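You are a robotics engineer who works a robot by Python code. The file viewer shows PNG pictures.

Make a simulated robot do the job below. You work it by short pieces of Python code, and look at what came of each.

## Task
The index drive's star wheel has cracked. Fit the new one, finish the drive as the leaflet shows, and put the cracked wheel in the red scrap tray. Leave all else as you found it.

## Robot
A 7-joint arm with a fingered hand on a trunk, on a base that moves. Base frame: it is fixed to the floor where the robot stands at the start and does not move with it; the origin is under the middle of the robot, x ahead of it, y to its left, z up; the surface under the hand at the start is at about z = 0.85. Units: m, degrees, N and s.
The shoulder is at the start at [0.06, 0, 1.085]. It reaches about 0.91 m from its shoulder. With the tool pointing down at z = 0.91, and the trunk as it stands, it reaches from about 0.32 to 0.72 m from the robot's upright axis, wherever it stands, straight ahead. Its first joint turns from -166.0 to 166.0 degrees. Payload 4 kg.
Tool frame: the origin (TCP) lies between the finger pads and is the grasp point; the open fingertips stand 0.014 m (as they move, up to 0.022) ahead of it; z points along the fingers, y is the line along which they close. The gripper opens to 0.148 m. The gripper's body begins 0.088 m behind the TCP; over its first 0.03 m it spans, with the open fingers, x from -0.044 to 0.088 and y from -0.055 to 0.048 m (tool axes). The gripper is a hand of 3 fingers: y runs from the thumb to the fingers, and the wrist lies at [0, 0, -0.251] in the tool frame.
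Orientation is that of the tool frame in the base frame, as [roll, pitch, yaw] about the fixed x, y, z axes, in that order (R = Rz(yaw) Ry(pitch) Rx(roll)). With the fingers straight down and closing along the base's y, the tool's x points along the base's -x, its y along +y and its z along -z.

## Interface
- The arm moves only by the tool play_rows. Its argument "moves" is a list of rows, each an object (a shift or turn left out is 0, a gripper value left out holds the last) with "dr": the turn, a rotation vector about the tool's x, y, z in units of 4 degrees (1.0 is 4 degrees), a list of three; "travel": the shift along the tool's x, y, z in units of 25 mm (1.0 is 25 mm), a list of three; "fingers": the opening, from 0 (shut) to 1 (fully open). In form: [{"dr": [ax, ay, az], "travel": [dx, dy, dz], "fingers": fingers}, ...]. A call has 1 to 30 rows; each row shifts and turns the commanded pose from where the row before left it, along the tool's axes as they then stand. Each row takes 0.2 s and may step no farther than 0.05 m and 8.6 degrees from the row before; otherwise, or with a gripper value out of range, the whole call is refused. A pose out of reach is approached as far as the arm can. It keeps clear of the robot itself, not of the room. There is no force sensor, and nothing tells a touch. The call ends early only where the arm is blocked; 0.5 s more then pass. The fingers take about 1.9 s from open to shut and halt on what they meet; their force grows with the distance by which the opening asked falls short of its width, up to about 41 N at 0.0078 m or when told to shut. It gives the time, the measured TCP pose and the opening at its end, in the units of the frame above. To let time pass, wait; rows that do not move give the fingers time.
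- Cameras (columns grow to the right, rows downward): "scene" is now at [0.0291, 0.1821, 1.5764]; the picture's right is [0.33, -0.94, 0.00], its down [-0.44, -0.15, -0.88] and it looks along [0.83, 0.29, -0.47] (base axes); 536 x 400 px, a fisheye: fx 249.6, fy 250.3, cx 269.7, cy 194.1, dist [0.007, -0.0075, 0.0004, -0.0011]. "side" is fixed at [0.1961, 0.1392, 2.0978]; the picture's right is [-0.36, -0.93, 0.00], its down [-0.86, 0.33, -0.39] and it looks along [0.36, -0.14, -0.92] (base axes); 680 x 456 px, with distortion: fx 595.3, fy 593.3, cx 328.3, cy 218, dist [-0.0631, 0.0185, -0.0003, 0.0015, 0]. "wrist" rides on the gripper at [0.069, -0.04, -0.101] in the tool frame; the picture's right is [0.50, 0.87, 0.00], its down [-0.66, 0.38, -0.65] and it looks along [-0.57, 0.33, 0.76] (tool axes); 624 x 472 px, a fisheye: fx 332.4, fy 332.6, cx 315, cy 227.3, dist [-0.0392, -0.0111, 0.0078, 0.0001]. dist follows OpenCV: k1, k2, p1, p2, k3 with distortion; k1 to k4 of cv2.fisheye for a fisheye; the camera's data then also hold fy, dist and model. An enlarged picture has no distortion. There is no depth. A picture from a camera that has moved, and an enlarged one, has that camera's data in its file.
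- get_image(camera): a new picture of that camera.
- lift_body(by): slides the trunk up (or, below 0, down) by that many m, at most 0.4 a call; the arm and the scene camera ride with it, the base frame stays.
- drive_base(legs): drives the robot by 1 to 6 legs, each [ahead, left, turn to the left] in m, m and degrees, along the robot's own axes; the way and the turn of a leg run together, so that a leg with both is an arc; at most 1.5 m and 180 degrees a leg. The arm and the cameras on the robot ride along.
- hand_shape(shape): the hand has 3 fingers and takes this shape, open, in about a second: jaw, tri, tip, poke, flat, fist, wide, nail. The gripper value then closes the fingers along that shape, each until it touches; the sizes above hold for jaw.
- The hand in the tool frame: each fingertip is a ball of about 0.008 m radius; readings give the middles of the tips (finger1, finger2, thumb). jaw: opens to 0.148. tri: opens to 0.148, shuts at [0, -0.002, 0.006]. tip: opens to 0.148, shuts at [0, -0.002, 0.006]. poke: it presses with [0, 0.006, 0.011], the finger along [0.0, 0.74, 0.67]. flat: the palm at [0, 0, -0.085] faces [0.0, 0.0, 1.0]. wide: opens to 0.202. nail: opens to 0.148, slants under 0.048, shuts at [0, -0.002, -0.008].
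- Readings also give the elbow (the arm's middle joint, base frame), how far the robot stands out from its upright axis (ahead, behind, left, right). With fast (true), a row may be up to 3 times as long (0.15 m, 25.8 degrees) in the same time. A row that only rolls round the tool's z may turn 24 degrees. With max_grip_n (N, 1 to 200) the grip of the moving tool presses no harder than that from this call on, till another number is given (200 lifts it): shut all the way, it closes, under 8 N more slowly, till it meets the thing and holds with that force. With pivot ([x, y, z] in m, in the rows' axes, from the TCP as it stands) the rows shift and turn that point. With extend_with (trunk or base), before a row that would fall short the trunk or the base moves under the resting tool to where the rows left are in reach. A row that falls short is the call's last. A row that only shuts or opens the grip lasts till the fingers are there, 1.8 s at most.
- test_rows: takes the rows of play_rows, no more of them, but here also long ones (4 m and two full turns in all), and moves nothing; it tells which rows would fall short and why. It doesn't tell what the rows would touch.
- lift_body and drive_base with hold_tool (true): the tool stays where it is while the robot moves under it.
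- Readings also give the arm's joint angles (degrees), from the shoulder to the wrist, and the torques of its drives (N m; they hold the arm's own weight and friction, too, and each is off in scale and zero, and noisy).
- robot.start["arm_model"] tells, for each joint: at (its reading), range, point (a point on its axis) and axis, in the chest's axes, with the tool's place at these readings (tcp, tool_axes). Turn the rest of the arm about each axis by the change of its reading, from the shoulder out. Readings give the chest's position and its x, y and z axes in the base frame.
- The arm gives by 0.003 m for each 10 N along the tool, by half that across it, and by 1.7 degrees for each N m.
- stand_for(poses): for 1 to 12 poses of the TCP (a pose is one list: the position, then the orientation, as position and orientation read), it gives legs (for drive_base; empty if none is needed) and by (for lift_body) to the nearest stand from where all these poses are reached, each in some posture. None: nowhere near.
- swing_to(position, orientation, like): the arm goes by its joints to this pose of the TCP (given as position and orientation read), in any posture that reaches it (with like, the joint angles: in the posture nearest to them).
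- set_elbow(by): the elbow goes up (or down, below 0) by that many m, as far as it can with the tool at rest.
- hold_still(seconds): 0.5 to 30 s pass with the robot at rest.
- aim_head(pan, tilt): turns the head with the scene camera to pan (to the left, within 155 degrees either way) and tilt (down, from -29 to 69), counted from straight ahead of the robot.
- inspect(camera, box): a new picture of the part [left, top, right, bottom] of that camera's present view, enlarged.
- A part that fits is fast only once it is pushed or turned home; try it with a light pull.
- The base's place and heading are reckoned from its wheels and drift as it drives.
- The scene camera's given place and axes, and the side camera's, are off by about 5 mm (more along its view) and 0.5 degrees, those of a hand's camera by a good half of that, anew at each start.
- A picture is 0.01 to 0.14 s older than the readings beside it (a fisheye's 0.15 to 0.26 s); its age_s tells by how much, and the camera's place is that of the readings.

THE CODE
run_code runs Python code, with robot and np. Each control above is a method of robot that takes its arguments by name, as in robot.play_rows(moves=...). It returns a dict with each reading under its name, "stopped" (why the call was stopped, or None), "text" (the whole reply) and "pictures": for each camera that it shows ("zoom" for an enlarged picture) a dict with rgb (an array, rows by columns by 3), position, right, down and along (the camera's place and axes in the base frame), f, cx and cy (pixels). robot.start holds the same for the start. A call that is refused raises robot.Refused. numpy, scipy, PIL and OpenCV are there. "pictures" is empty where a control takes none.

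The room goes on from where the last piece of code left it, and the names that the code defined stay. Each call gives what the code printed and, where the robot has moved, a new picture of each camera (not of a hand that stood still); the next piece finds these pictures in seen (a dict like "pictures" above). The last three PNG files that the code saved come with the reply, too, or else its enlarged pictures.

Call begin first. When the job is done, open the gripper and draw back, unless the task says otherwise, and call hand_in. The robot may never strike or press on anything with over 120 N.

Request:
begin()

```text
The code runs in /workdir/runs/start0.
time: 0.0
position: [0.3098, -0.1603, 1.0425]
orientation: [179.9, 0.0, -179.9]
grip_width: 0.1481
shape: jaw
fingertips: [[0.0706, 0.0408, 0.006], [-0.0704, 0.0403, 0.0059], [-0.0005, -0.0827, 0.0068]]
joint angles: [34.5, -6.4, 1.7, 126.4, 0.2, 60.0, -122.9]
joint torques: [0.25, -8.68, 0.35, -7.6, 0.07, 0.01, -0.08]
elbow: [0.0583, 0.0016, 1.4226]
trunk travel left (down, up): [-0.52, 0.07]
robot x, y, heading: [0.0013, -0.0015, -0.0]
stands out: [0.393, 0.289, 0.337, 0.261]
chest position: [-0.0008, -0.0003, 1.0857]
chest axes: [[1.0, 0.0, 0.0], [0.0, 1.0, 0.0], [0.0, 0.0, 1.0]]
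head pan, tilt: [19.3, 28.0]
at 0 s; pictures: scene, wrist, side
```

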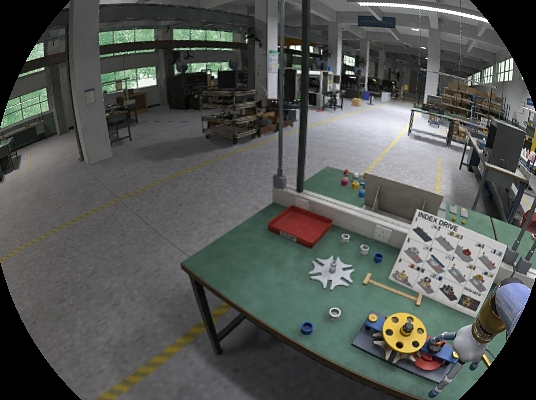

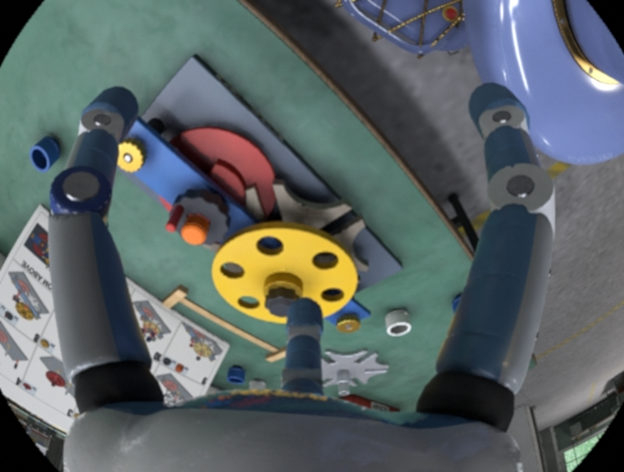

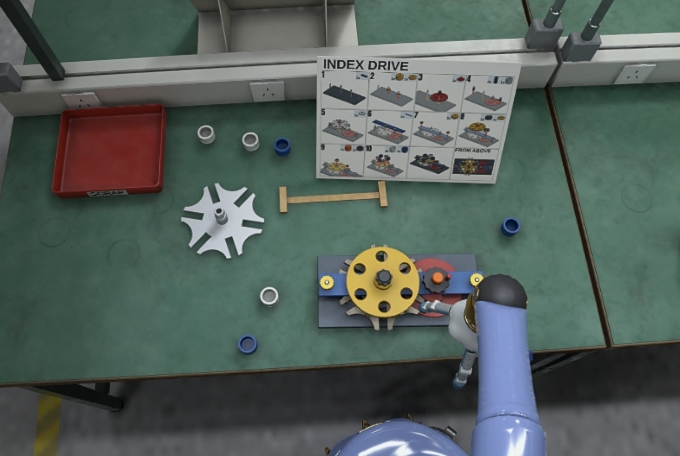

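```python
from PIL import Image
import json
print({k:v for k,v in robot.start.items() if k not in ('pictures',)})
def save(r,name,cam=None):
    p=r['pictures']
    k=cam or list(p.keys())[0]
    Image.fromarray(p[k]['rgb']).save(name); return p[k]
r=robot.inspect(camera='side',box=[310,50,525,190]);z=save(r,'a.png');print(z['rgb'].shape,{k:v for k,v in z.items() if k!='rgb'})
r=robot.inspect(camera='side',box=[305,220,505,350]);save(r,'b.png')
r=robot.inspect(camera='scene',box=[385,200,515,320]);save(r,'c.png')
```

```text
{'stopped': None, 'text': 'time: 0.0\nposition: [0.3098, -0.1603, 1.0425]\norientation: [179.9, 0.0, -179.9]\ngrip_width: 0.1481\nshape: jaw\nfingertips: [[0.0706, 0.0408, 0.006], [-0.0704, 0.0403, 0.0059], [-0.0005, -0.0827, 0.0068]]\njoint angles: [34.5, -6.4, 1.7, 126.4, 0.2, 60.0, -122.9]\njoint torques: [0.25, -8.68, 0.35, -7.6, 0.07, 0.01, -0.08]\nelbow: [0.0583, 0.0016, 1.4226]\ntrunk travel left (down, up): [-0.52, 0.07]\nrobot x, y, heading: [0.0013, -0.0015, -0.0]\nstands out: [0.393, 0.289, 0.337, 0.261]\nchest position: [-0.0008, -0.0003, 1.0857]\nchest axes: [[1.0, 0.0, 0.0], [0.0, 1.0, 0.0], [0.0, 0.0, 1.0]]\nhead pan, tilt: [19.3, 28.0]', 'time': 0.0, 'position': [0.3098, -0.1603, 1.0425], 'orientation': [179.9, 0.0, -179.9], 'grip_width': 0.1481, 'shape': 'jaw', 'fingertips': [[0.0706, 0.0408, 0.006], [-0.0704, 0.0403, 0.0059], [-0.0005, -0.0827, 0.0068]], 'joint angles': [34.5, -6.4, 1.7, 126.4, 0.2, 60.0, -122.9], 'joint torques': [0.25, -8.68, 0.35, -7.6, 0.07, 0.01, -0.08], 'elbow': [0.0583, 0.0016, 1.4226], 'trunk travel left (down, up)': [-0.52, 0.07], 'robot x, y, heading': [0.0013, -0.0015, -0.0], 'stands out': [0.393, 0.289, 0.337, 0.261], 'chest position': [-0.0008, -0.0003, 1.0857], 'chest axes': [[1.0, 0.0, 0.0], [0.0, 1.0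, 0.0], [0.0, 0.0, 1.0]], 'head pan, tilt': [19.3, 28.0], 'arm_model': {'at': [34.54, -6.43, 1.73, 126.41, 0.21, 60.02, -122.92], 'range': [[-164.0, 164.0], [-84.0, 118.0], [-147.0, 147.0], [2.0, 147.0], [-164.0, 164.0], [-115.0, 115.0], [-172.0, 172.0]], 'point': [[0.06, 0.0, -0.1617], [0.06, 0.0, 0.0002], [0.0507, 0.0064, 0.1005], [0.0595, 0.0017, 0.3388], [0.1501, -0.0568, 0.3187], [0.31, -0.1604, 0.2088], [0.31, -0.1604, 0.1388]], 'axis': [[0.0, 0.0, -1.0], [0.5669, 0.8238, 0.0], [-0.0923, 0.0635, 0.9937], [0.5419, 0.8404, -0.0034], [0.727, -0.4708, -0.4998], [0.5434, 0.8395, -0.0002], [-0.0001, -0.0001, -1.0]], 'slides': [False, False, False, False, False, False, False], 'tcp': [0.3099, -0.1604, -0.0419], 'tool_axes': [[-1.0, -0.0001, 0.0001], [-0.0001, 1.0, -0.0001], [-0.0001, -0.0001, -1.0]]}}
(455, 680, 3) {'position': array([0.1961, 0.1392, 2.0978]), 'right': array([-0.3584, -0.9336,  0.    ]), 'down': array([-0.8605,  0.3303, -0.3878]), 'along': array([ 0.3621, -0.139 , -0.9217]), 'f': 1865.4, 'cx': 57.7, 'cy': 538.4, 'age_s': 0.028}
at 0 s; pictures: a.png, b.png, c.png
```

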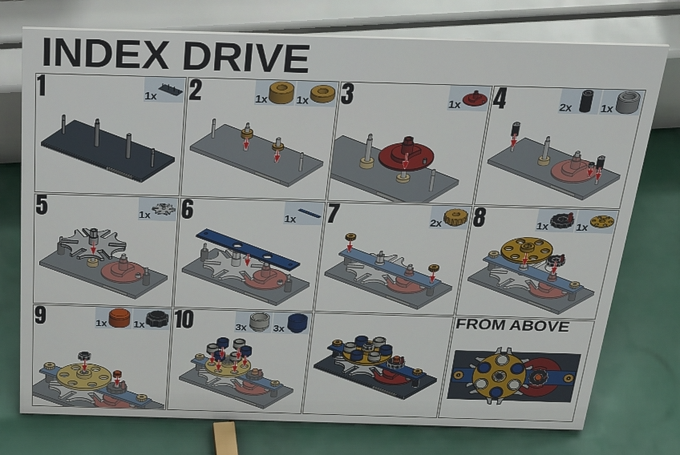

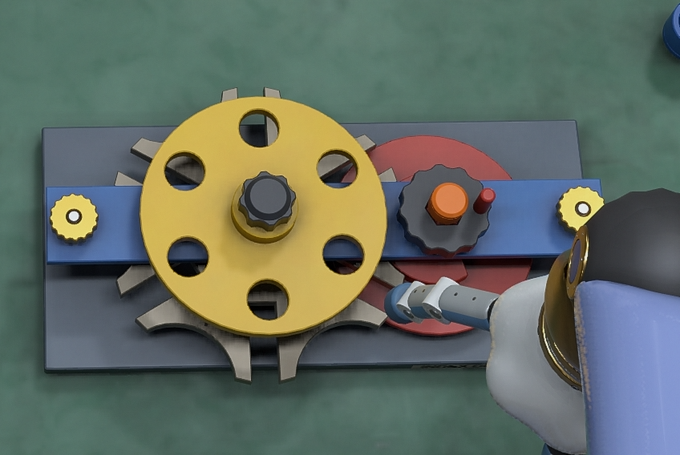

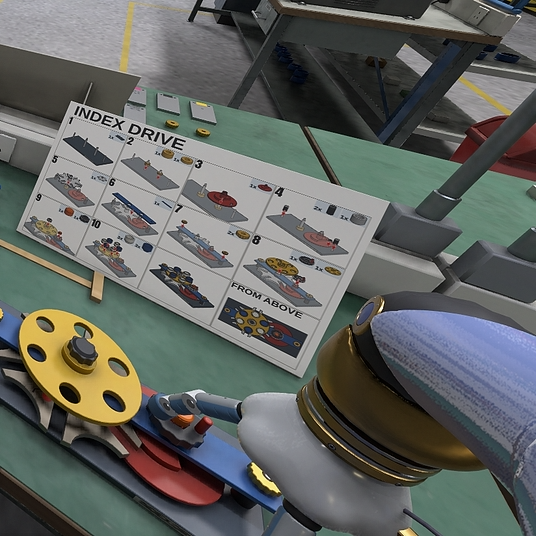

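```python
for i,b in enumerate([[315,68,415,140],[410,68,520,140],[315,130,420,190]]):
    r=robot.inspect(camera='side',box=b);save(r,f'l{i}.png')
```

```text
at 0 s; pictures: l0.png, l1.png, l2.png
```

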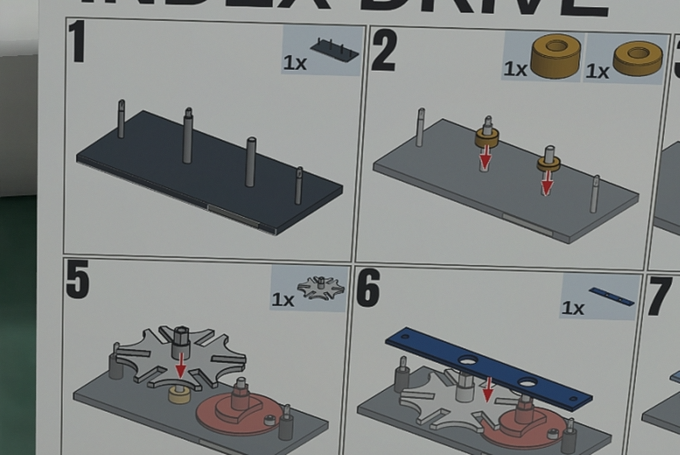

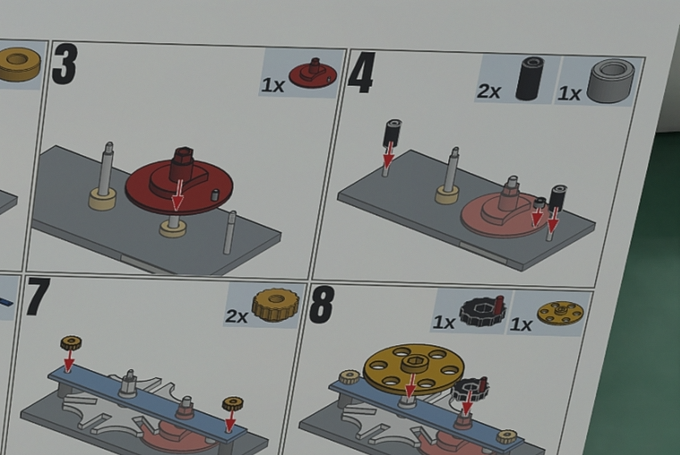

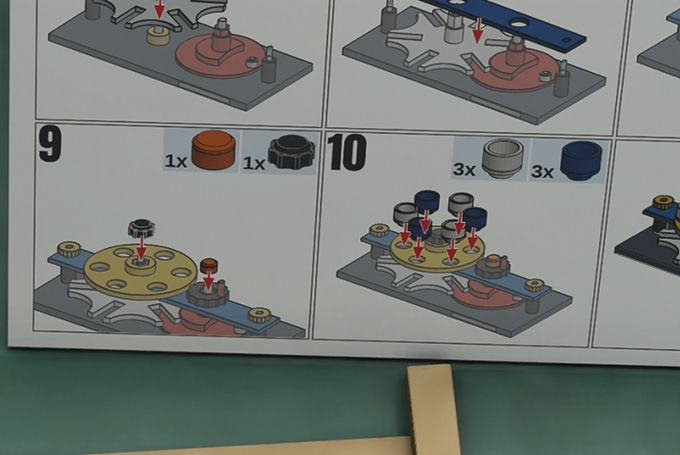

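```python
for i,b in enumerate([[400,130,505,190],[170,110,310,270],[200,260,340,370]]):
    r=robot.inspect(camera='side',box=b);save(r,f'm{i}.png')
```

```text
at 0 s; pictures: m0.png, m1.png, m2.png
```

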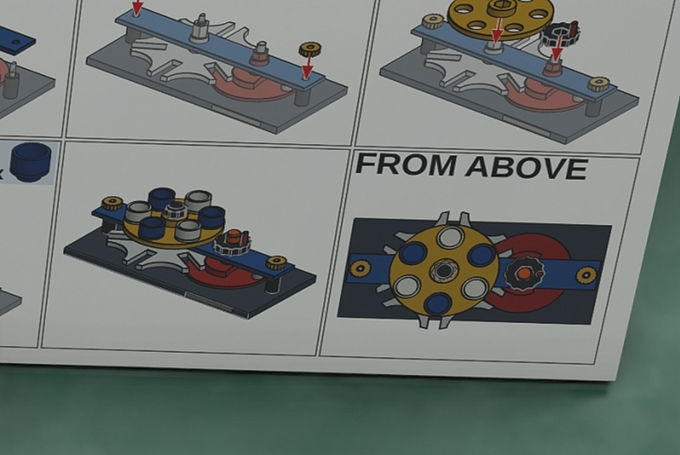

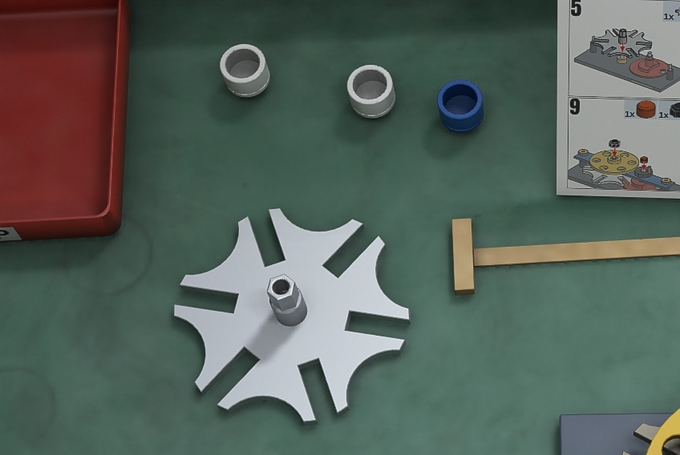

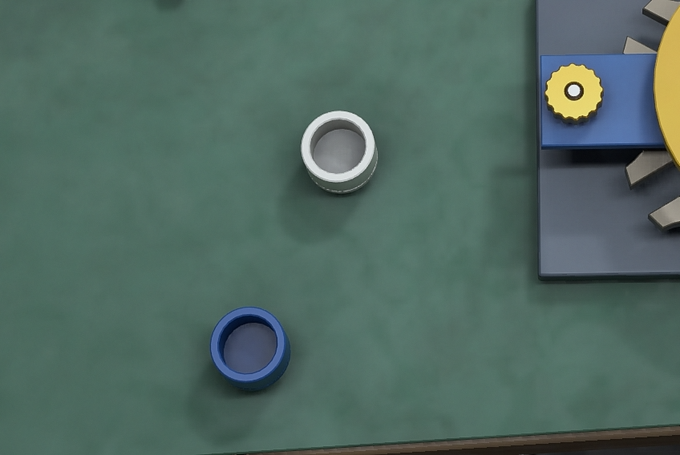

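```python
import cv2
from scipy.spatial.transform import Rotation as Rot
np.set_printoptions(precision=4,suppress=True,linewidth=150)
for k,p in robot.start['pictures'].items(): print(k,{a:b for a,b in p.items() if a!='rgb'})
def ray(p,u,v):
    f=p['f'];fy=p.get('fy',f);K=np.array([[f,0,p['cx']],[0,fy,p['cy']],[0,0,1.]])
    pt=np.array([[[u,v]]],float)
    m=p.get('model',None);d=p.get('dist',None)
    if d is None: x,y=(u-p['cx'])/f,(v-p['cy'])/fy
    elif 'fish' in str(m): x,y=cv2.fisheye.undistortPoints(pt,K,np.array(d,float))[0,0]
    else: x,y=cv2.undistortPoints(pt,K,np.array(d,float))[0,0]
    r=x*np.array(p['right'])+y*np.array(p['down'])+np.array(p['along'])
    return np.array(p['position'],float),r/np.linalg.norm(r)
def onz(p,u,v,z):
    o,r=ray(p,u,v);return o+r*(z-o[2])/r[2]
def proj(p,X):
    X=np.atleast_2d(np.array(X,float))-np.array(p['position'])
    c=np.stack([X@np.array(p['right']),X@np.array(p['down']),X@np.array(p['along'])],1)
    f=p['f'];fy=p.get('fy',f);K=np.array([[f,0,p['cx']],[0,fy,p['cy']],[0,0,1.]])
    m=p.get('model',None);d=p.get('dist',None)
    if d is None: return np.stack([c[:,0]/c[:,2]*f+p['cx'],c[:,1]/c[:,2]*fy+p['cy']],1)
    if 'fish' in str(m): return cv2.fisheye.projectPoints(c[None],np.zeros(3),np.zeros(3),K,np.array(d,float))[0][0]
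    return cv2.projectPoints(c,np.zeros(3),np.zeros(3),K,np.array(d,float))[0][:,0]
def tri(obs):
    A=np.zeros((3,3));b=np.zeros(3);L=[]
    for p,u,v in obs:
        o,r=ray(p,u,v);M=np.eye(3)-np.outer(r,r);A+=M;b+=M@o;L.append((o,M))
    X=np.linalg.solve(A,b);return X,[round(float(np.linalg.norm(M@(X-o))),4) for o,M in L]
S=robot.start['pictures']['side']
for n,(u,v,z) in dict(star=(222,218,.855),w1=(206,133,.875),w2=(250,141,.875),b1=(283,145,.875),w3=(269,296,.875),b2=(248,343,.875),b3=(511,226,.875),tray=(110,150,.86),knob=(384,278,.95),cap=(437,277,.94),n1=(327,282,.92),n2=(476,279,.92),H1=(283,199,.86),H2=(383,194,.86),e1=(0,385,.85),e2=(600,348,.85),lf1=(316,178,.85),lf2=(495,183,.85),p1=(319,328,.86),p2=(318,256,.86),p3=(475,254,.86)).items():
    print(n,onz(S,u,v,z))
```

```text
scene {'position': array([0.0291, 0.1821, 1.5764]), 'right': array([ 0.33 , -0.944,  0.   ]), 'down': array([-0.4428, -0.1548, -0.8832]), 'along': array([ 0.8337,  0.2914, -0.4691]), 'f': 249.6, 'cx': 269.7, 'cy': 194.1, 'fy': 250.3, 'dist': array([ 0.007 , -0.0075,  0.0004, -0.0011]), 'model': 'fisheye', 'age_s': 0.195}
wrist {'position': array([ 0.2407, -0.1993,  1.1429]), 'right': array([-0.5011,  0.8654, -0.0013]), 'down': array([0.6542, 0.3798, 0.6541]), 'along': array([ 0.5665,  0.3269, -0.7565]), 'f': 332.4, 'cx': 315.0, 'cy': 227.3, 'fy': 332.6, 'dist': array([-0.0392, -0.0111,  0.0078,  0.0001]), 'model': 'fisheye', 'age_s': 0.244}
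side {'position': array([0.1961, 0.1392, 2.0978]), 'right': array([-0.3584, -0.9336,  0.    ]), 'down': array([-0.8605,  0.3303, -0.3878]), 'along': array([ 0.3621, -0.139 , -0.9217]), 'f': 595.3, 'cx': 328.3, 'cy': 218.0, 'fy': 593.3, 'dist': array([-0.0631,  0.0185, -0.0003,  0.0015,  0.    ]), 'model': 'radial', 'age_s': 0.028}
star [0.7709 0.1772 0.855 ]
w1 [0.9868 0.148  0.875 ]
w2 [0.9278 0.0566 0.875 ]
b1 [ 0.8893 -0.0126  0.875 ]
w3 [0.5537 0.1364 0.875 ]
b2 [0.4745 0.2092 0.875 ]
b3 [ 0.5126 -0.4179  0.875 ]
tray [1.0354 0.3776 0.86  ]
knob [ 0.4845 -0.0913  0.95  ]
cap [ 0.4502 -0.1946  0.94  ]
n1 [0.5261 0.0154 0.92  ]
n2 [ 0.4215 -0.2739  0.92  ]
H1 [0.7637 0.0324 0.86  ]
H2 [ 0.6934 -0.1862  0.86  ]
e1 [0.5782 0.7242 0.85  ]
e2 [ 0.2023 -0.4766  0.85  ]
lf1 [ 0.7918 -0.0586  0.85  ]
lf2 [ 0.6297 -0.4453  0.85  ]
p1 [0.4549 0.0608 0.86  ]
p2 [0.6056 0.0062 0.86  ]
p3 [ 0.4856 -0.3186  0.86  ]
at 0 s; pictures: none, as the robot has not moved
```

```python
state=dict(robot.start)
def upd(r):
    global state
    if 'position' in r: state=r
    if r.get('stopped'): print('STOPPED:',r['stopped'])
    return r
def pose(r=None):
    r=r or state
    return np.array(r['position'],float),Rot.from_euler('xyz',r['orientation'],degrees=True).as_matrix()
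R0=np.array([[-1,0,0],[0,1,0],[0,0,-1.]])
def Rz(a): return Rot.from_euler('z',a,degrees=True).as_matrix()
def Rdown(yaw): return Rz(yaw)@R0
def yawof(R=None):
    if R is None: R=pose()[1]
    M=R@R0.T; return np.degrees(np.arctan2(M[1,0],M[0,0]))
def mkrows(p0,Ra,p1,Rb,step=0.03,astep=7.0,fingers=None):
    rv=Rot.from_matrix(Ra.T@Rb).as_rotvec()
    n=int(max(1,np.ceil(np.linalg.norm(p1-p0)/step-1e-6),np.ceil(np.degrees(np.linalg.norm(rv))/astep-1e-6)))
    rows=[];R=Ra.copy();dR=Rot.from_rotvec(rv/n).as_matrix()
    for i in range(n):
        row={'dr':[float(a) for a in np.degrees(rv/n)/4],'travel':[float(a) for a in R.T@(p1-p0)/n/0.025]}
        if fingers is not None: row['fingers']=float(fingers)
        rows.append(row);R=R@dR
    return rows
def play(rows,**kw):
    r=None
    for i in range(0,len(rows),30):
        r=upd(robot.play_rows(moves=rows[i:i+30],**kw))
        if r.get('stopped'): break
    return r
def st(r=None):
    r=r or state
    print('t',r['time'],'p',r['position'],'o',r['orientation'],'yaw %.1f'%yawof(pose(r)[1]),'w',r['grip_width'],'q',r['joint angles'])
r=upd(robot.aim_head(pan=-10,tilt=65));print(r['text']);print(r['pictures'].keys())
r=upd(robot.aim_head(pan=40,tilt=60))
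im=robot.get_image(camera='scene');save(im,'a.png')
r=upd(robot.aim_head(pan=-10,tilt=65))
```

```text
time: 1.4
position: [0.3098, -0.1603, 1.0425]
orientation: [179.9, 0.0, -179.9]
grip_width: 0.1481
shape: jaw
fingertips: [[0.0706, 0.0408, 0.006], [-0.0704, 0.0403, 0.0059], [-0.0005, -0.0827, 0.0068]]
joint angles: [34.5, -6.4, 1.7, 126.4, 0.2, 60.0, -122.9]
joint torques: [0.26, -8.44, 0.35, -7.61, 0.06, 0.0, -0.06]
elbow: [0.0583, 0.0016, 1.4226]
trunk travel left (down, up): [-0.52, 0.07]
robot x, y, heading: [0.0013, -0.0015, -0.0]
stands out: [0.393, 0.285, 0.326, 0.261]
chest position: [-0.0008, -0.0003, 1.0857]
chest axes: [[1.0, 0.0, 0.0], [0.0, 1.0, 0.0], [0.0, 0.0, 1.0]]
head pan, tilt: [-9.9, 64.9]
dict_keys([])
at 5 s; pictures: scene, wrist, side, a.png
```

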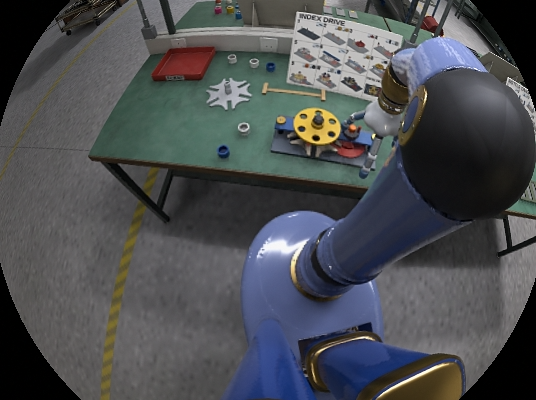

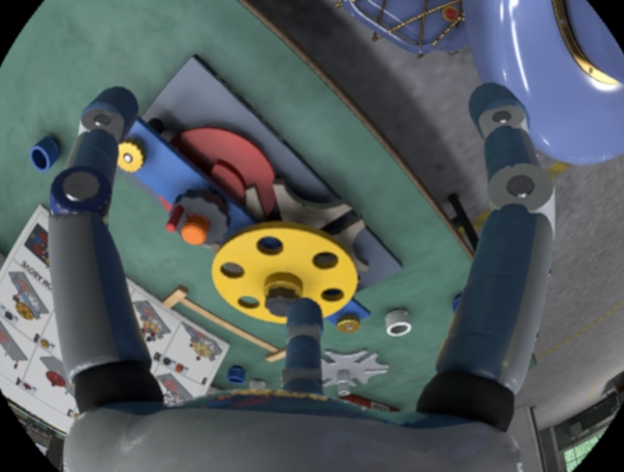

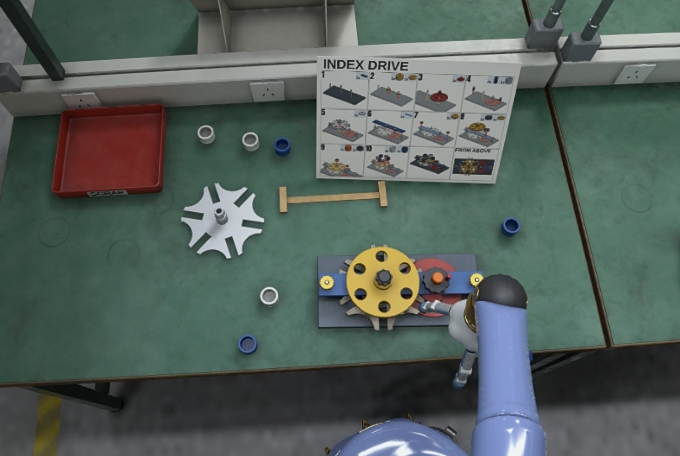

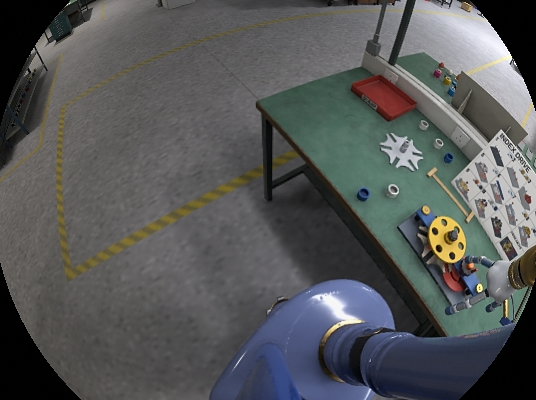

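```python
TA=-17.4
Uv=Rz(TA)@np.array([1,0,0.]);Vv=Rz(TA)@np.array([0,1,0.])
def W(u,v,z): return u*Uv+v*Vv+np.array([0,0,z])
def UV(p): p=np.array(p);return np.array([p@Uv,p@Vv,p[2]])
def rpy(R): return [float(a) for a in Rot.from_matrix(R).as_euler('xyz',degrees=True)]
def P6(p,R): return [float(a) for a in p]+rpy(R)
for uv in [(380,419),(340,440),(440,428),(470,455)]:
    print([UV(onz(S,*uv,z)) for z in (0.8,0.9)])
Rd=Rdown(-47)
for name,ps in dict(main=[W(.49,.17,.92),W(.49,-.135,.92),W(.682,.40,.9),W(.682,.40,1.0),W(.72,.14,.88)],cup=[W(.897,.436,.87)],tray=[W(.875,.67,.9)]).items():
    try: print(name,robot.stand_for(poses=[P6(p,Rd) for p in ps])['text'])
    except Exception as e: print(name,e)
```

```text
[array([0.2287, 0.0785, 0.8   ]), array([0.2223, 0.0872, 0.9   ])]
[array([0.1924, 0.1646, 0.8   ]), array([0.1887, 0.1667, 0.9   ])]
[array([ 0.2024, -0.0441,  0.8   ]), array([ 0.198, -0.026,  0.9  ])]
[array([ 0.1452, -0.0988,  0.8   ]), array([ 0.1452, -0.0764,  0.9   ])]
main legs: [[0.375, 0.15, 0.0]]
by: -0.2
cup legs: [[0.45, 0.3, 0.0]]
by: -0.2
tray legs: [[0.45, 0.375, 0.0]]
by: -0.2
at 5 s; pictures: scene, wrist, side
```

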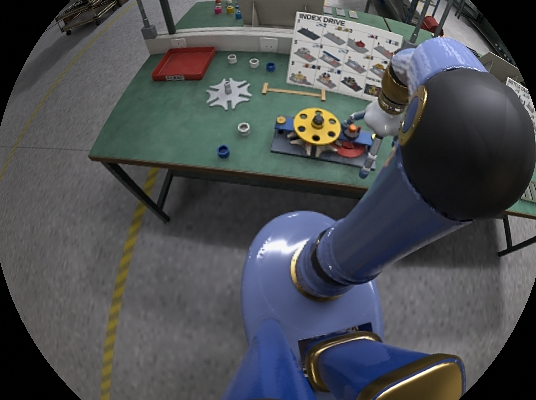

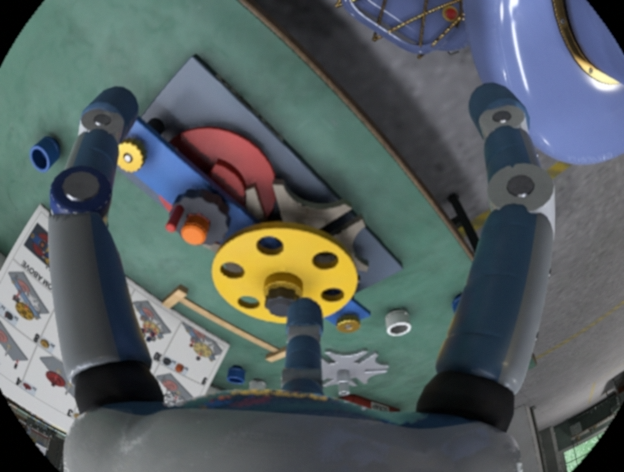

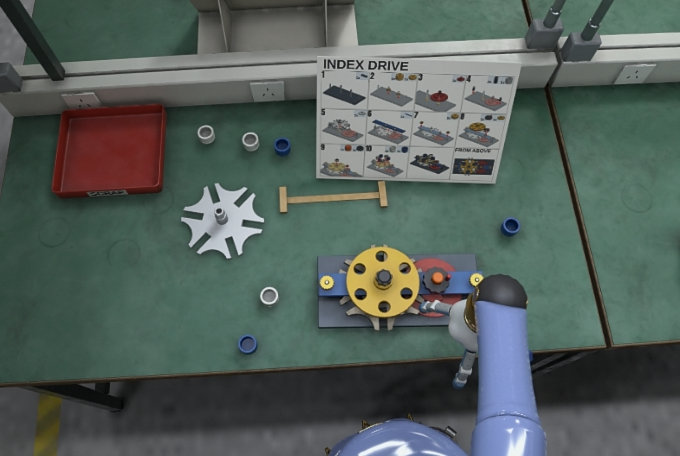

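```python
r=upd(robot.drive_base(legs=[[0,0,-17.4],[0,0.15,0],[0.055,0,0]]));print(r['text'])
r=upd(robot.aim_head(pan=-15,tilt=55))
```

```text
time: 8.0
position: [0.3456, -0.1231, 1.0434]
orientation: [-180.0, 0.0, 162.4]
grip_width: 0.1481
shape: jaw
fingertips: [[0.0706, 0.0408, 0.006], [-0.0704, 0.0403, 0.0059], [-0.0005, -0.0827, 0.0068]]
joint angles: [34.5, -6.4, 1.7, 126.4, 0.2, 60.0, -122.9]
joint torques: [0.23, -8.31, 0.39, -7.66, 0.02, 0.08, -0.05]
elbow: [0.1549, 0.1047, 1.422]
trunk travel left (down, up): [-0.52, 0.07]
robot x, y, heading: [0.0947, 0.1198, -17.7]
stands out: [0.393, 0.35, 0.326, 0.314]
chest position: [0.0972, 0.1214, 1.085]
chest axes: [[0.9534, -0.3017, -0.0004], [0.3017, 0.9534, 0.0001], [0.0004, -0.0002, 1.0]]
head pan, tilt: [-10.0, 65.0]
at 9 s; pictures: scene, wrist, side
```

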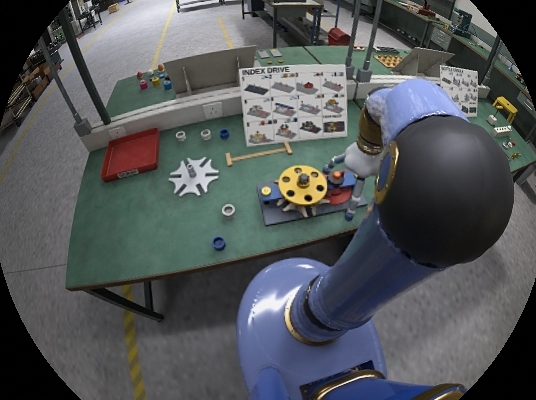

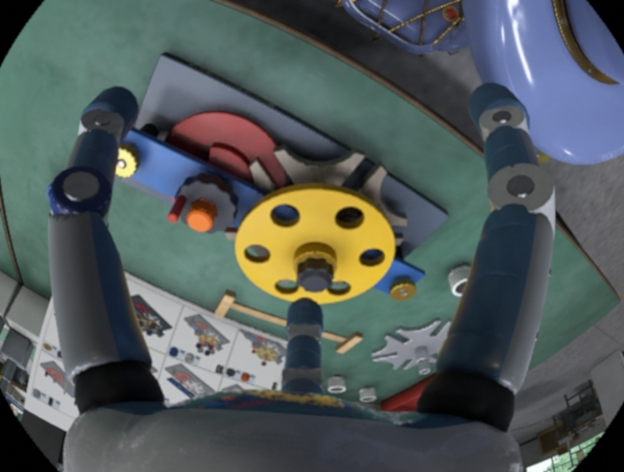

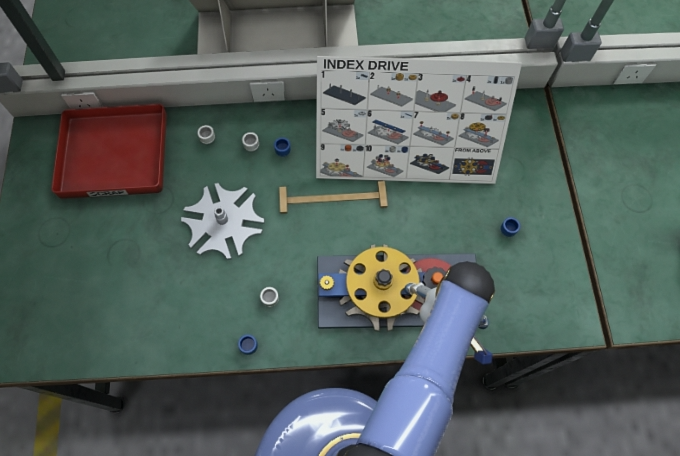

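```python
def goto(p,R=None,step=0.03,astep=7.0,fingers=None,fix=True,tol=0.0004,**kw):
    p=np.array(p,float);p0,Ra=pose()
    if R is None: R=Ra
    r=play(mkrows(p0,Ra,p,R,step,astep,fingers),**kw)
    return r
def err(p,R):
    p0,Ra=pose();return (p0-p)*1000,np.degrees(Rot.from_matrix(Ra@R.T).as_rotvec())
def snap(cam='wrist',box=None):
    r=robot.get_image(camera=cam) if box is None else robot.inspect(camera=cam,box=[int(round(b)) for b in box])
    p=dict(list(r['pictures'].values())[0]);p['tp'],p['tR']=pose();p['cam']=cam
    return p
def show(p,name,flip=False):
    a=p['rgb'] if isinstance(p,dict) else p
    Image.fromarray(np.ascontiguousarray(a[::-1,::-1] if flip else a)).save(name)
p=W(.49,.03,1.05);R=Rdown(-47.4)
goto(p,R);st();print(err(p,R))
w=snap();z=snap('wrist',[200,100,430,290]);print({k:v for k,v in z.items() if k!='rgb'},z['rgb'].shape);show(z,'a.png')
print({k:v for k,v in w.items() if k!='rgb'})
print(w['tR'].T@(w['position']-w['tp']),w['tR'].T@np.stack([w['right'],w['down'],w['along']],1))
```

```text
t 10.6 p [0.4764, -0.1156, 1.0481] o [-179.7, -0.2, 132.3] yaw -47.7 w 0.1481 q [25.3, 8.8, 9.6, 108.2, -1.8, 63.5, -74.8]
(array([-0.149 ,  2.3028, -1.9   ]), array([-0.0549,  0.3563, -0.2995]))
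{'position': array([ 0.4013, -0.0913,  1.1497]), 'right': array([ 0.3033,  0.9529, -0.0013]), 'down': array([ 0.7248, -0.2299,  0.6494]), 'along': array([ 0.6186, -0.198 , -0.7604]), 'f': 809.2, 'cx': 311.8, 'cy': 403.5, 'age_s': 0.224, 'tp': array([ 0.4764, -0.1156,  1.0481]), 'tR': array([[-0.673 ,  0.7396, -0.0062],
       [ 0.7396,  0.673 , -0.0009],
       [ 0.0035, -0.0052, -1.    ]]), 'cam': 'wrist'} (624, 624, 3)
{'position': array([ 0.4013, -0.0913,  1.1497]), 'right': array([ 0.3033,  0.9529, -0.0013]), 'down': array([ 0.7248, -0.2299,  0.6494]), 'along': array([ 0.6186, -0.198 , -0.7604]), 'f': 332.4, 'cx': 315.0, 'cy': 227.3, 'fy': 332.6, 'dist': array([-0.0392, -0.0111,  0.0078,  0.0001]), 'model': 'fisheye', 'age_s': 0.224, 'tp': array([ 0.4764, -0.1156,  1.0481]), 'tR': array([[-0.673 ,  0.7396, -0.0062],
       [ 0.7396,  0.673 , -0.0009],
       [ 0.0035, -0.0052, -1.    ]]), 'cam': 'wrist'}
[ 0.0689 -0.0397 -0.1012] [[ 0.5007 -0.6556 -0.5654]
 [ 0.8656  0.3779  0.3282]
 [-0.0015 -0.6537  0.7567]]
at 11 s; pictures: scene, wrist, side, a.png
```

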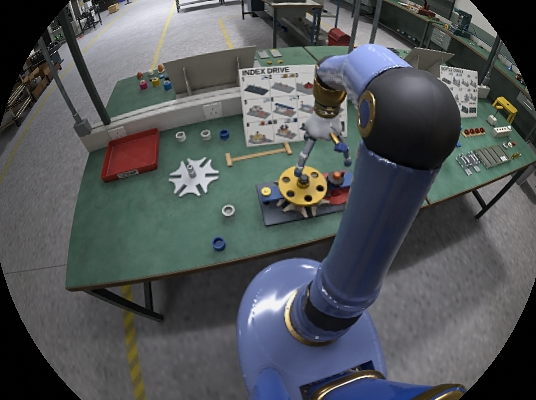

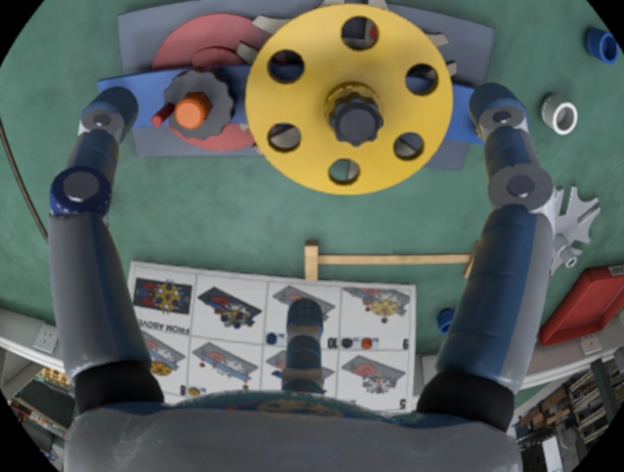

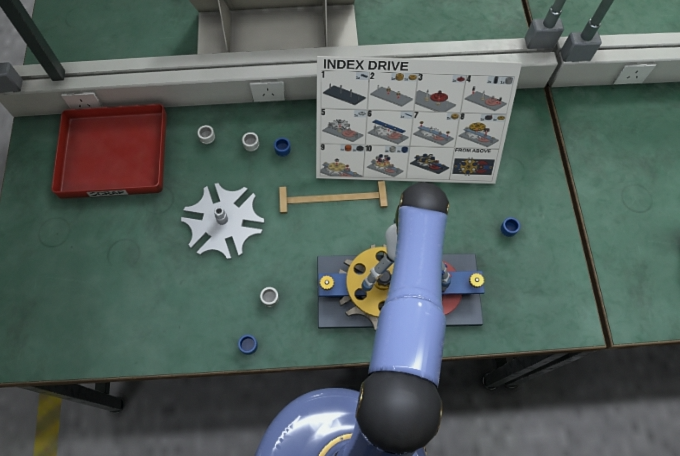

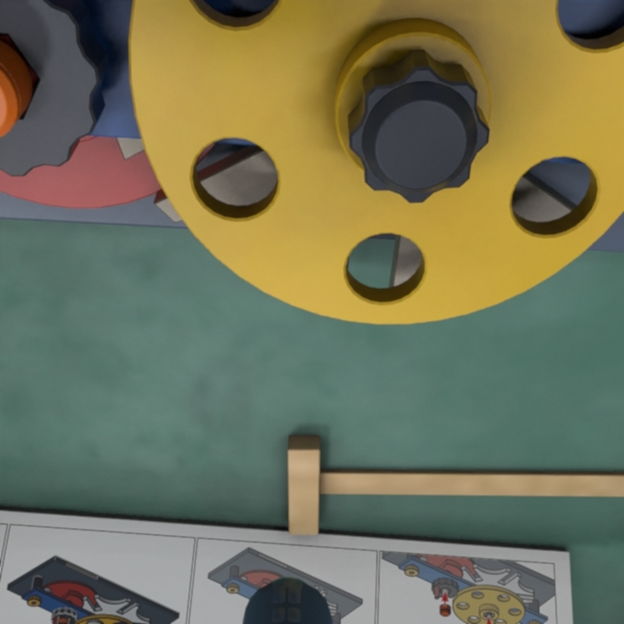

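```python
upd(robot.hold_still(seconds=1));print(err(p,R))
upd(robot.play_rows(moves=[{}]));print(err(p,R))
upd(robot.play_rows(moves=[{}]));print(err(p,R))
for i in range(3):
    goto(p,R);print(err(p,R))
upd(robot.hold_still(seconds=1));print(err(p,R));print(state['text'])
```

```text
(array([ 0.051 ,  2.1028, -2.3   ]), array([0.0059, 0.1413, 0.0001]))
(array([-0.049 ,  2.1028, -2.2   ]), array([0.0059, 0.1413, 0.0001]))
(array([-0.049 ,  2.1028, -2.2   ]), array([0.0059, 0.1413, 0.0001]))
(array([ 0.651 , -0.3972, -0.8   ]), array([0.0059, 0.1413, 0.0001]))
(array([ 1.251 , -0.3972,  1.    ]), array([-0.3625, -0.1965, -0.2003]))
(array([-1.049 ,  0.6028,  1.1   ]), array([ 0.4178, -0.1594, -0.1007]))
(array([-1.049 ,  0.4028,  1.1   ]), array([ 0.4178, -0.1594, -0.1007]))
time: 14.5
position: [0.4755, -0.1175, 1.0511]
orientation: [179.6, -0.2, 132.5]
grip_width: 0.1481
shape: jaw
fingertips: [[0.0706, 0.0408, 0.006], [-0.0704, 0.0403, 0.0059], [-0.0005, -0.0827, 0.0068]]
joint angles: [25.8, 8.5, 9.4, 108.0, -1.1, 63.7, -76.0]
joint torques: [0.23, -14.56, 0.51, -7.74, 0.06, 0.04, -0.07]
elbow: [0.2218, 0.0502, 1.4134]
trunk travel left (down, up): [-0.52, 0.07]
robot x, y, heading: [0.0945, 0.1199, -17.7]
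stands out: [0.524, 0.35, 0.321, 0.314]
chest position: [0.098, 0.122, 1.0858]
chest axes: [[0.9534, -0.3017, 0.0], [0.3017, 0.9534, 0.0], [0.0, 0.0, 1.0]]
head pan, tilt: [-15.1, 54.9]
at 15 s; pictures: scene, wrist, side
```

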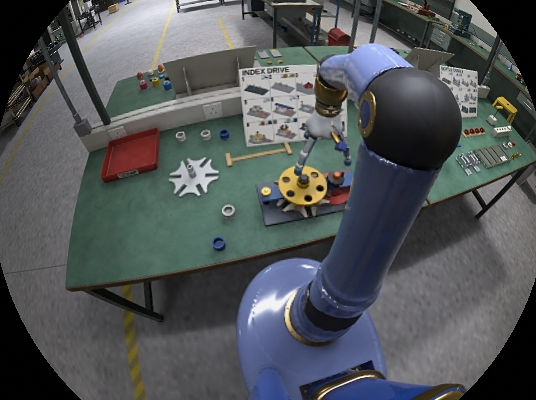

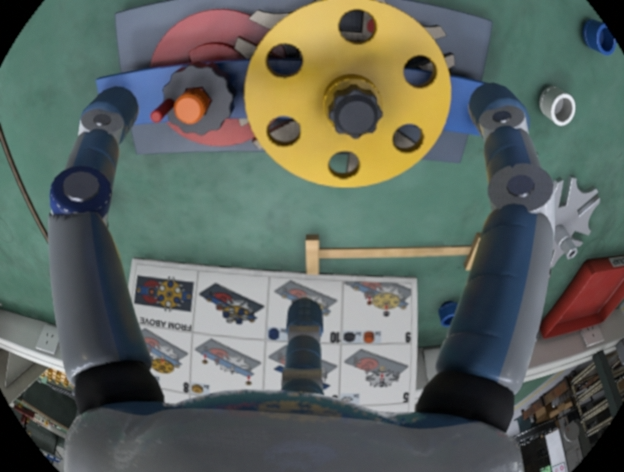

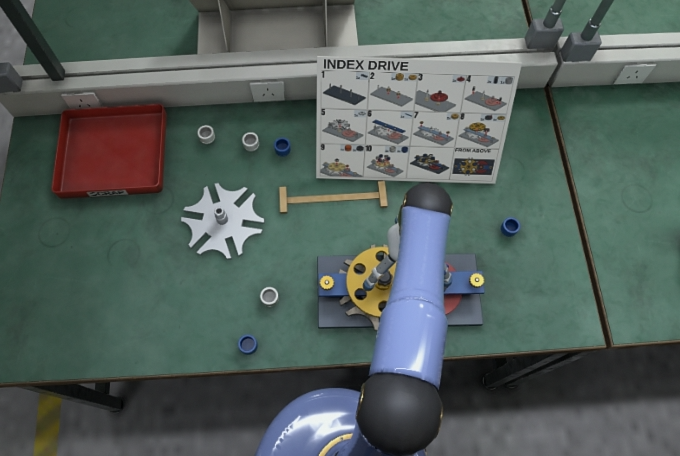

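```python
cp,cR=p.copy(),R.copy()   # tracked commanded pose
LOG=[]
def go(p=None,R=None,step=0.03,astep=7.0,fingers=None,settle=2,**kw):
    global cp,cR
    p=cp.copy() if p is None else np.array(p,float);R=cR if R is None else R
    rows=mkrows(cp,cR,p,R,step,astep,fingers)+[{}]*settle
    r=play(rows,**kw)
    if r.get('stopped'):
        print(r['text']);cp,cR=pose()
    else:
        cp,cR=p.copy(),R.copy();LOG.append((cp.copy(),cR.copy())+pose())
    return r
def turn_to(yaw,p=None,**kw):
    # go round by way of the yaw numbers (no shortest-arc surprise)
    global cyaw
    p=cp.copy() if p is None else np.array(p,float);p0=cp.copy();y0=cyaw
    n=int(max(1,np.ceil(abs(yaw-y0)/150)))
    for i in range(1,n+1):
        r=go(p0+(p-p0)*i/n,Rdown(y0+(yaw-y0)*i/n),**kw)
    cyaw=yaw;return r
cyaw=-47.4
_snap=snap
def snap(cam='wrist',box=None):
    p=_snap(cam,box);p['cp'],p['cR']=cp.copy(),cR.copy();return p
def zoom(X,half,cam='wrist',full=None):
    full=full or snap(cam);u,v=proj(full,X)[0];H,Wd=full['rgb'].shape[:2]
    b=[max(0,u-half),max(0,v-half),min(Wd,u+half),min(H,v+half)]
    return snap(cam,b)
def sheet(ims,name,cols=3,size=420,flip=False):
    ims=[(i['rgb'] if isinstance(i,dict) else i) for i in ims]
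    rows=(len(ims)+cols-1)//cols;out=np.zeros((rows*size,cols*size,3),np.uint8)
    for k,a in enumerate(ims):
        if flip:a=a[::-1,::-1]
        s=size/max(a.shape[:2]);b=cv2.resize(np.ascontiguousarray(a),None,fx=s,fy=s,interpolation=cv2.INTER_AREA)[:size,:size]
        out[(k//cols)*size:(k//cols)*size+b.shape[0],(k%cols)*size:(k%cols)*size+b.shape[1]]=b
    Image.fromarray(out).save(name)
D0=W(.49,.058,.93)
SV=[]
for yaw,back,zz in [(-47.4,.05,1.05),(-10,.07,1.03),(30,.04,1.07),(-90,.06,1.04),(-137,.03,1.06),(-180,.07,1.04),(-227,.05,1.05)]:
    d=Rz(yaw+30)@np.array([1,0,0.])
    turn_to(yaw,np.r_[(D0-back*d)[:2],zz]);print(yaw,err(cp,cR),state['joint angles'])
    f=snap();z=zoom(D0,125,full=f);SV.append((f,z))
sheet([s[1] for s in SV],'a.png',4,380);sheet([s[0] for s in SV],'b.png',3,520)
```

```text
-47.4 (array([-1.9101,  1.632 , -0.1   ]), array([ 0.3504, -0.0848,  0.1995])) [25.2, -0.9, 9.8, 119.2, 0.5, 61.7, -76.2]
-10 (array([-1.5436,  1.7255,  0.3   ]), array([ 0.5912, -0.1026,  0.3   ])) [28.3, 2.0, 6.0, 119.6, 0.4, 58.7, -120.3]
30 (array([-3.4221, -0.6749,  1.1   ]), array([0.3962, 0.1141, 0.2003])) [27.5, 6.5, 8.8, 106.5, -0.8, 67.4, -156.2]
-90 (array([-1.0221, -0.8775,  3.5   ]), array([ 0.4005, -0.2993,  0.199 ])) [17.8, -0.7, 9.3, 120.6, 0.7, 60.0, -26.4]
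-137 (array([-1.6933,  0.3949,  1.6   ]), array([ 0.424 , -0.0141,  0.2008])) [16.3, 5.5, 7.9, 109.8, -0.5, 64.9, 21.0]
-180 (array([-4.2439, -1.216 ,  0.1   ]), array([0.1995, 0.2005, 0.2997])) [12.3, 14.1, 8.4, 102.7, -2.0, 63.7, 68.9]
-227 (array([-2.9374,  1.3026, -0.6   ]), array([ 0.5654, -0.0178,  0.3986])) [11.4, 14.8, -0.6, 99.8, 0.7, 65.7, 106.8]
at 29 s; pictures: scene, wrist, side, a.png, b.png
```

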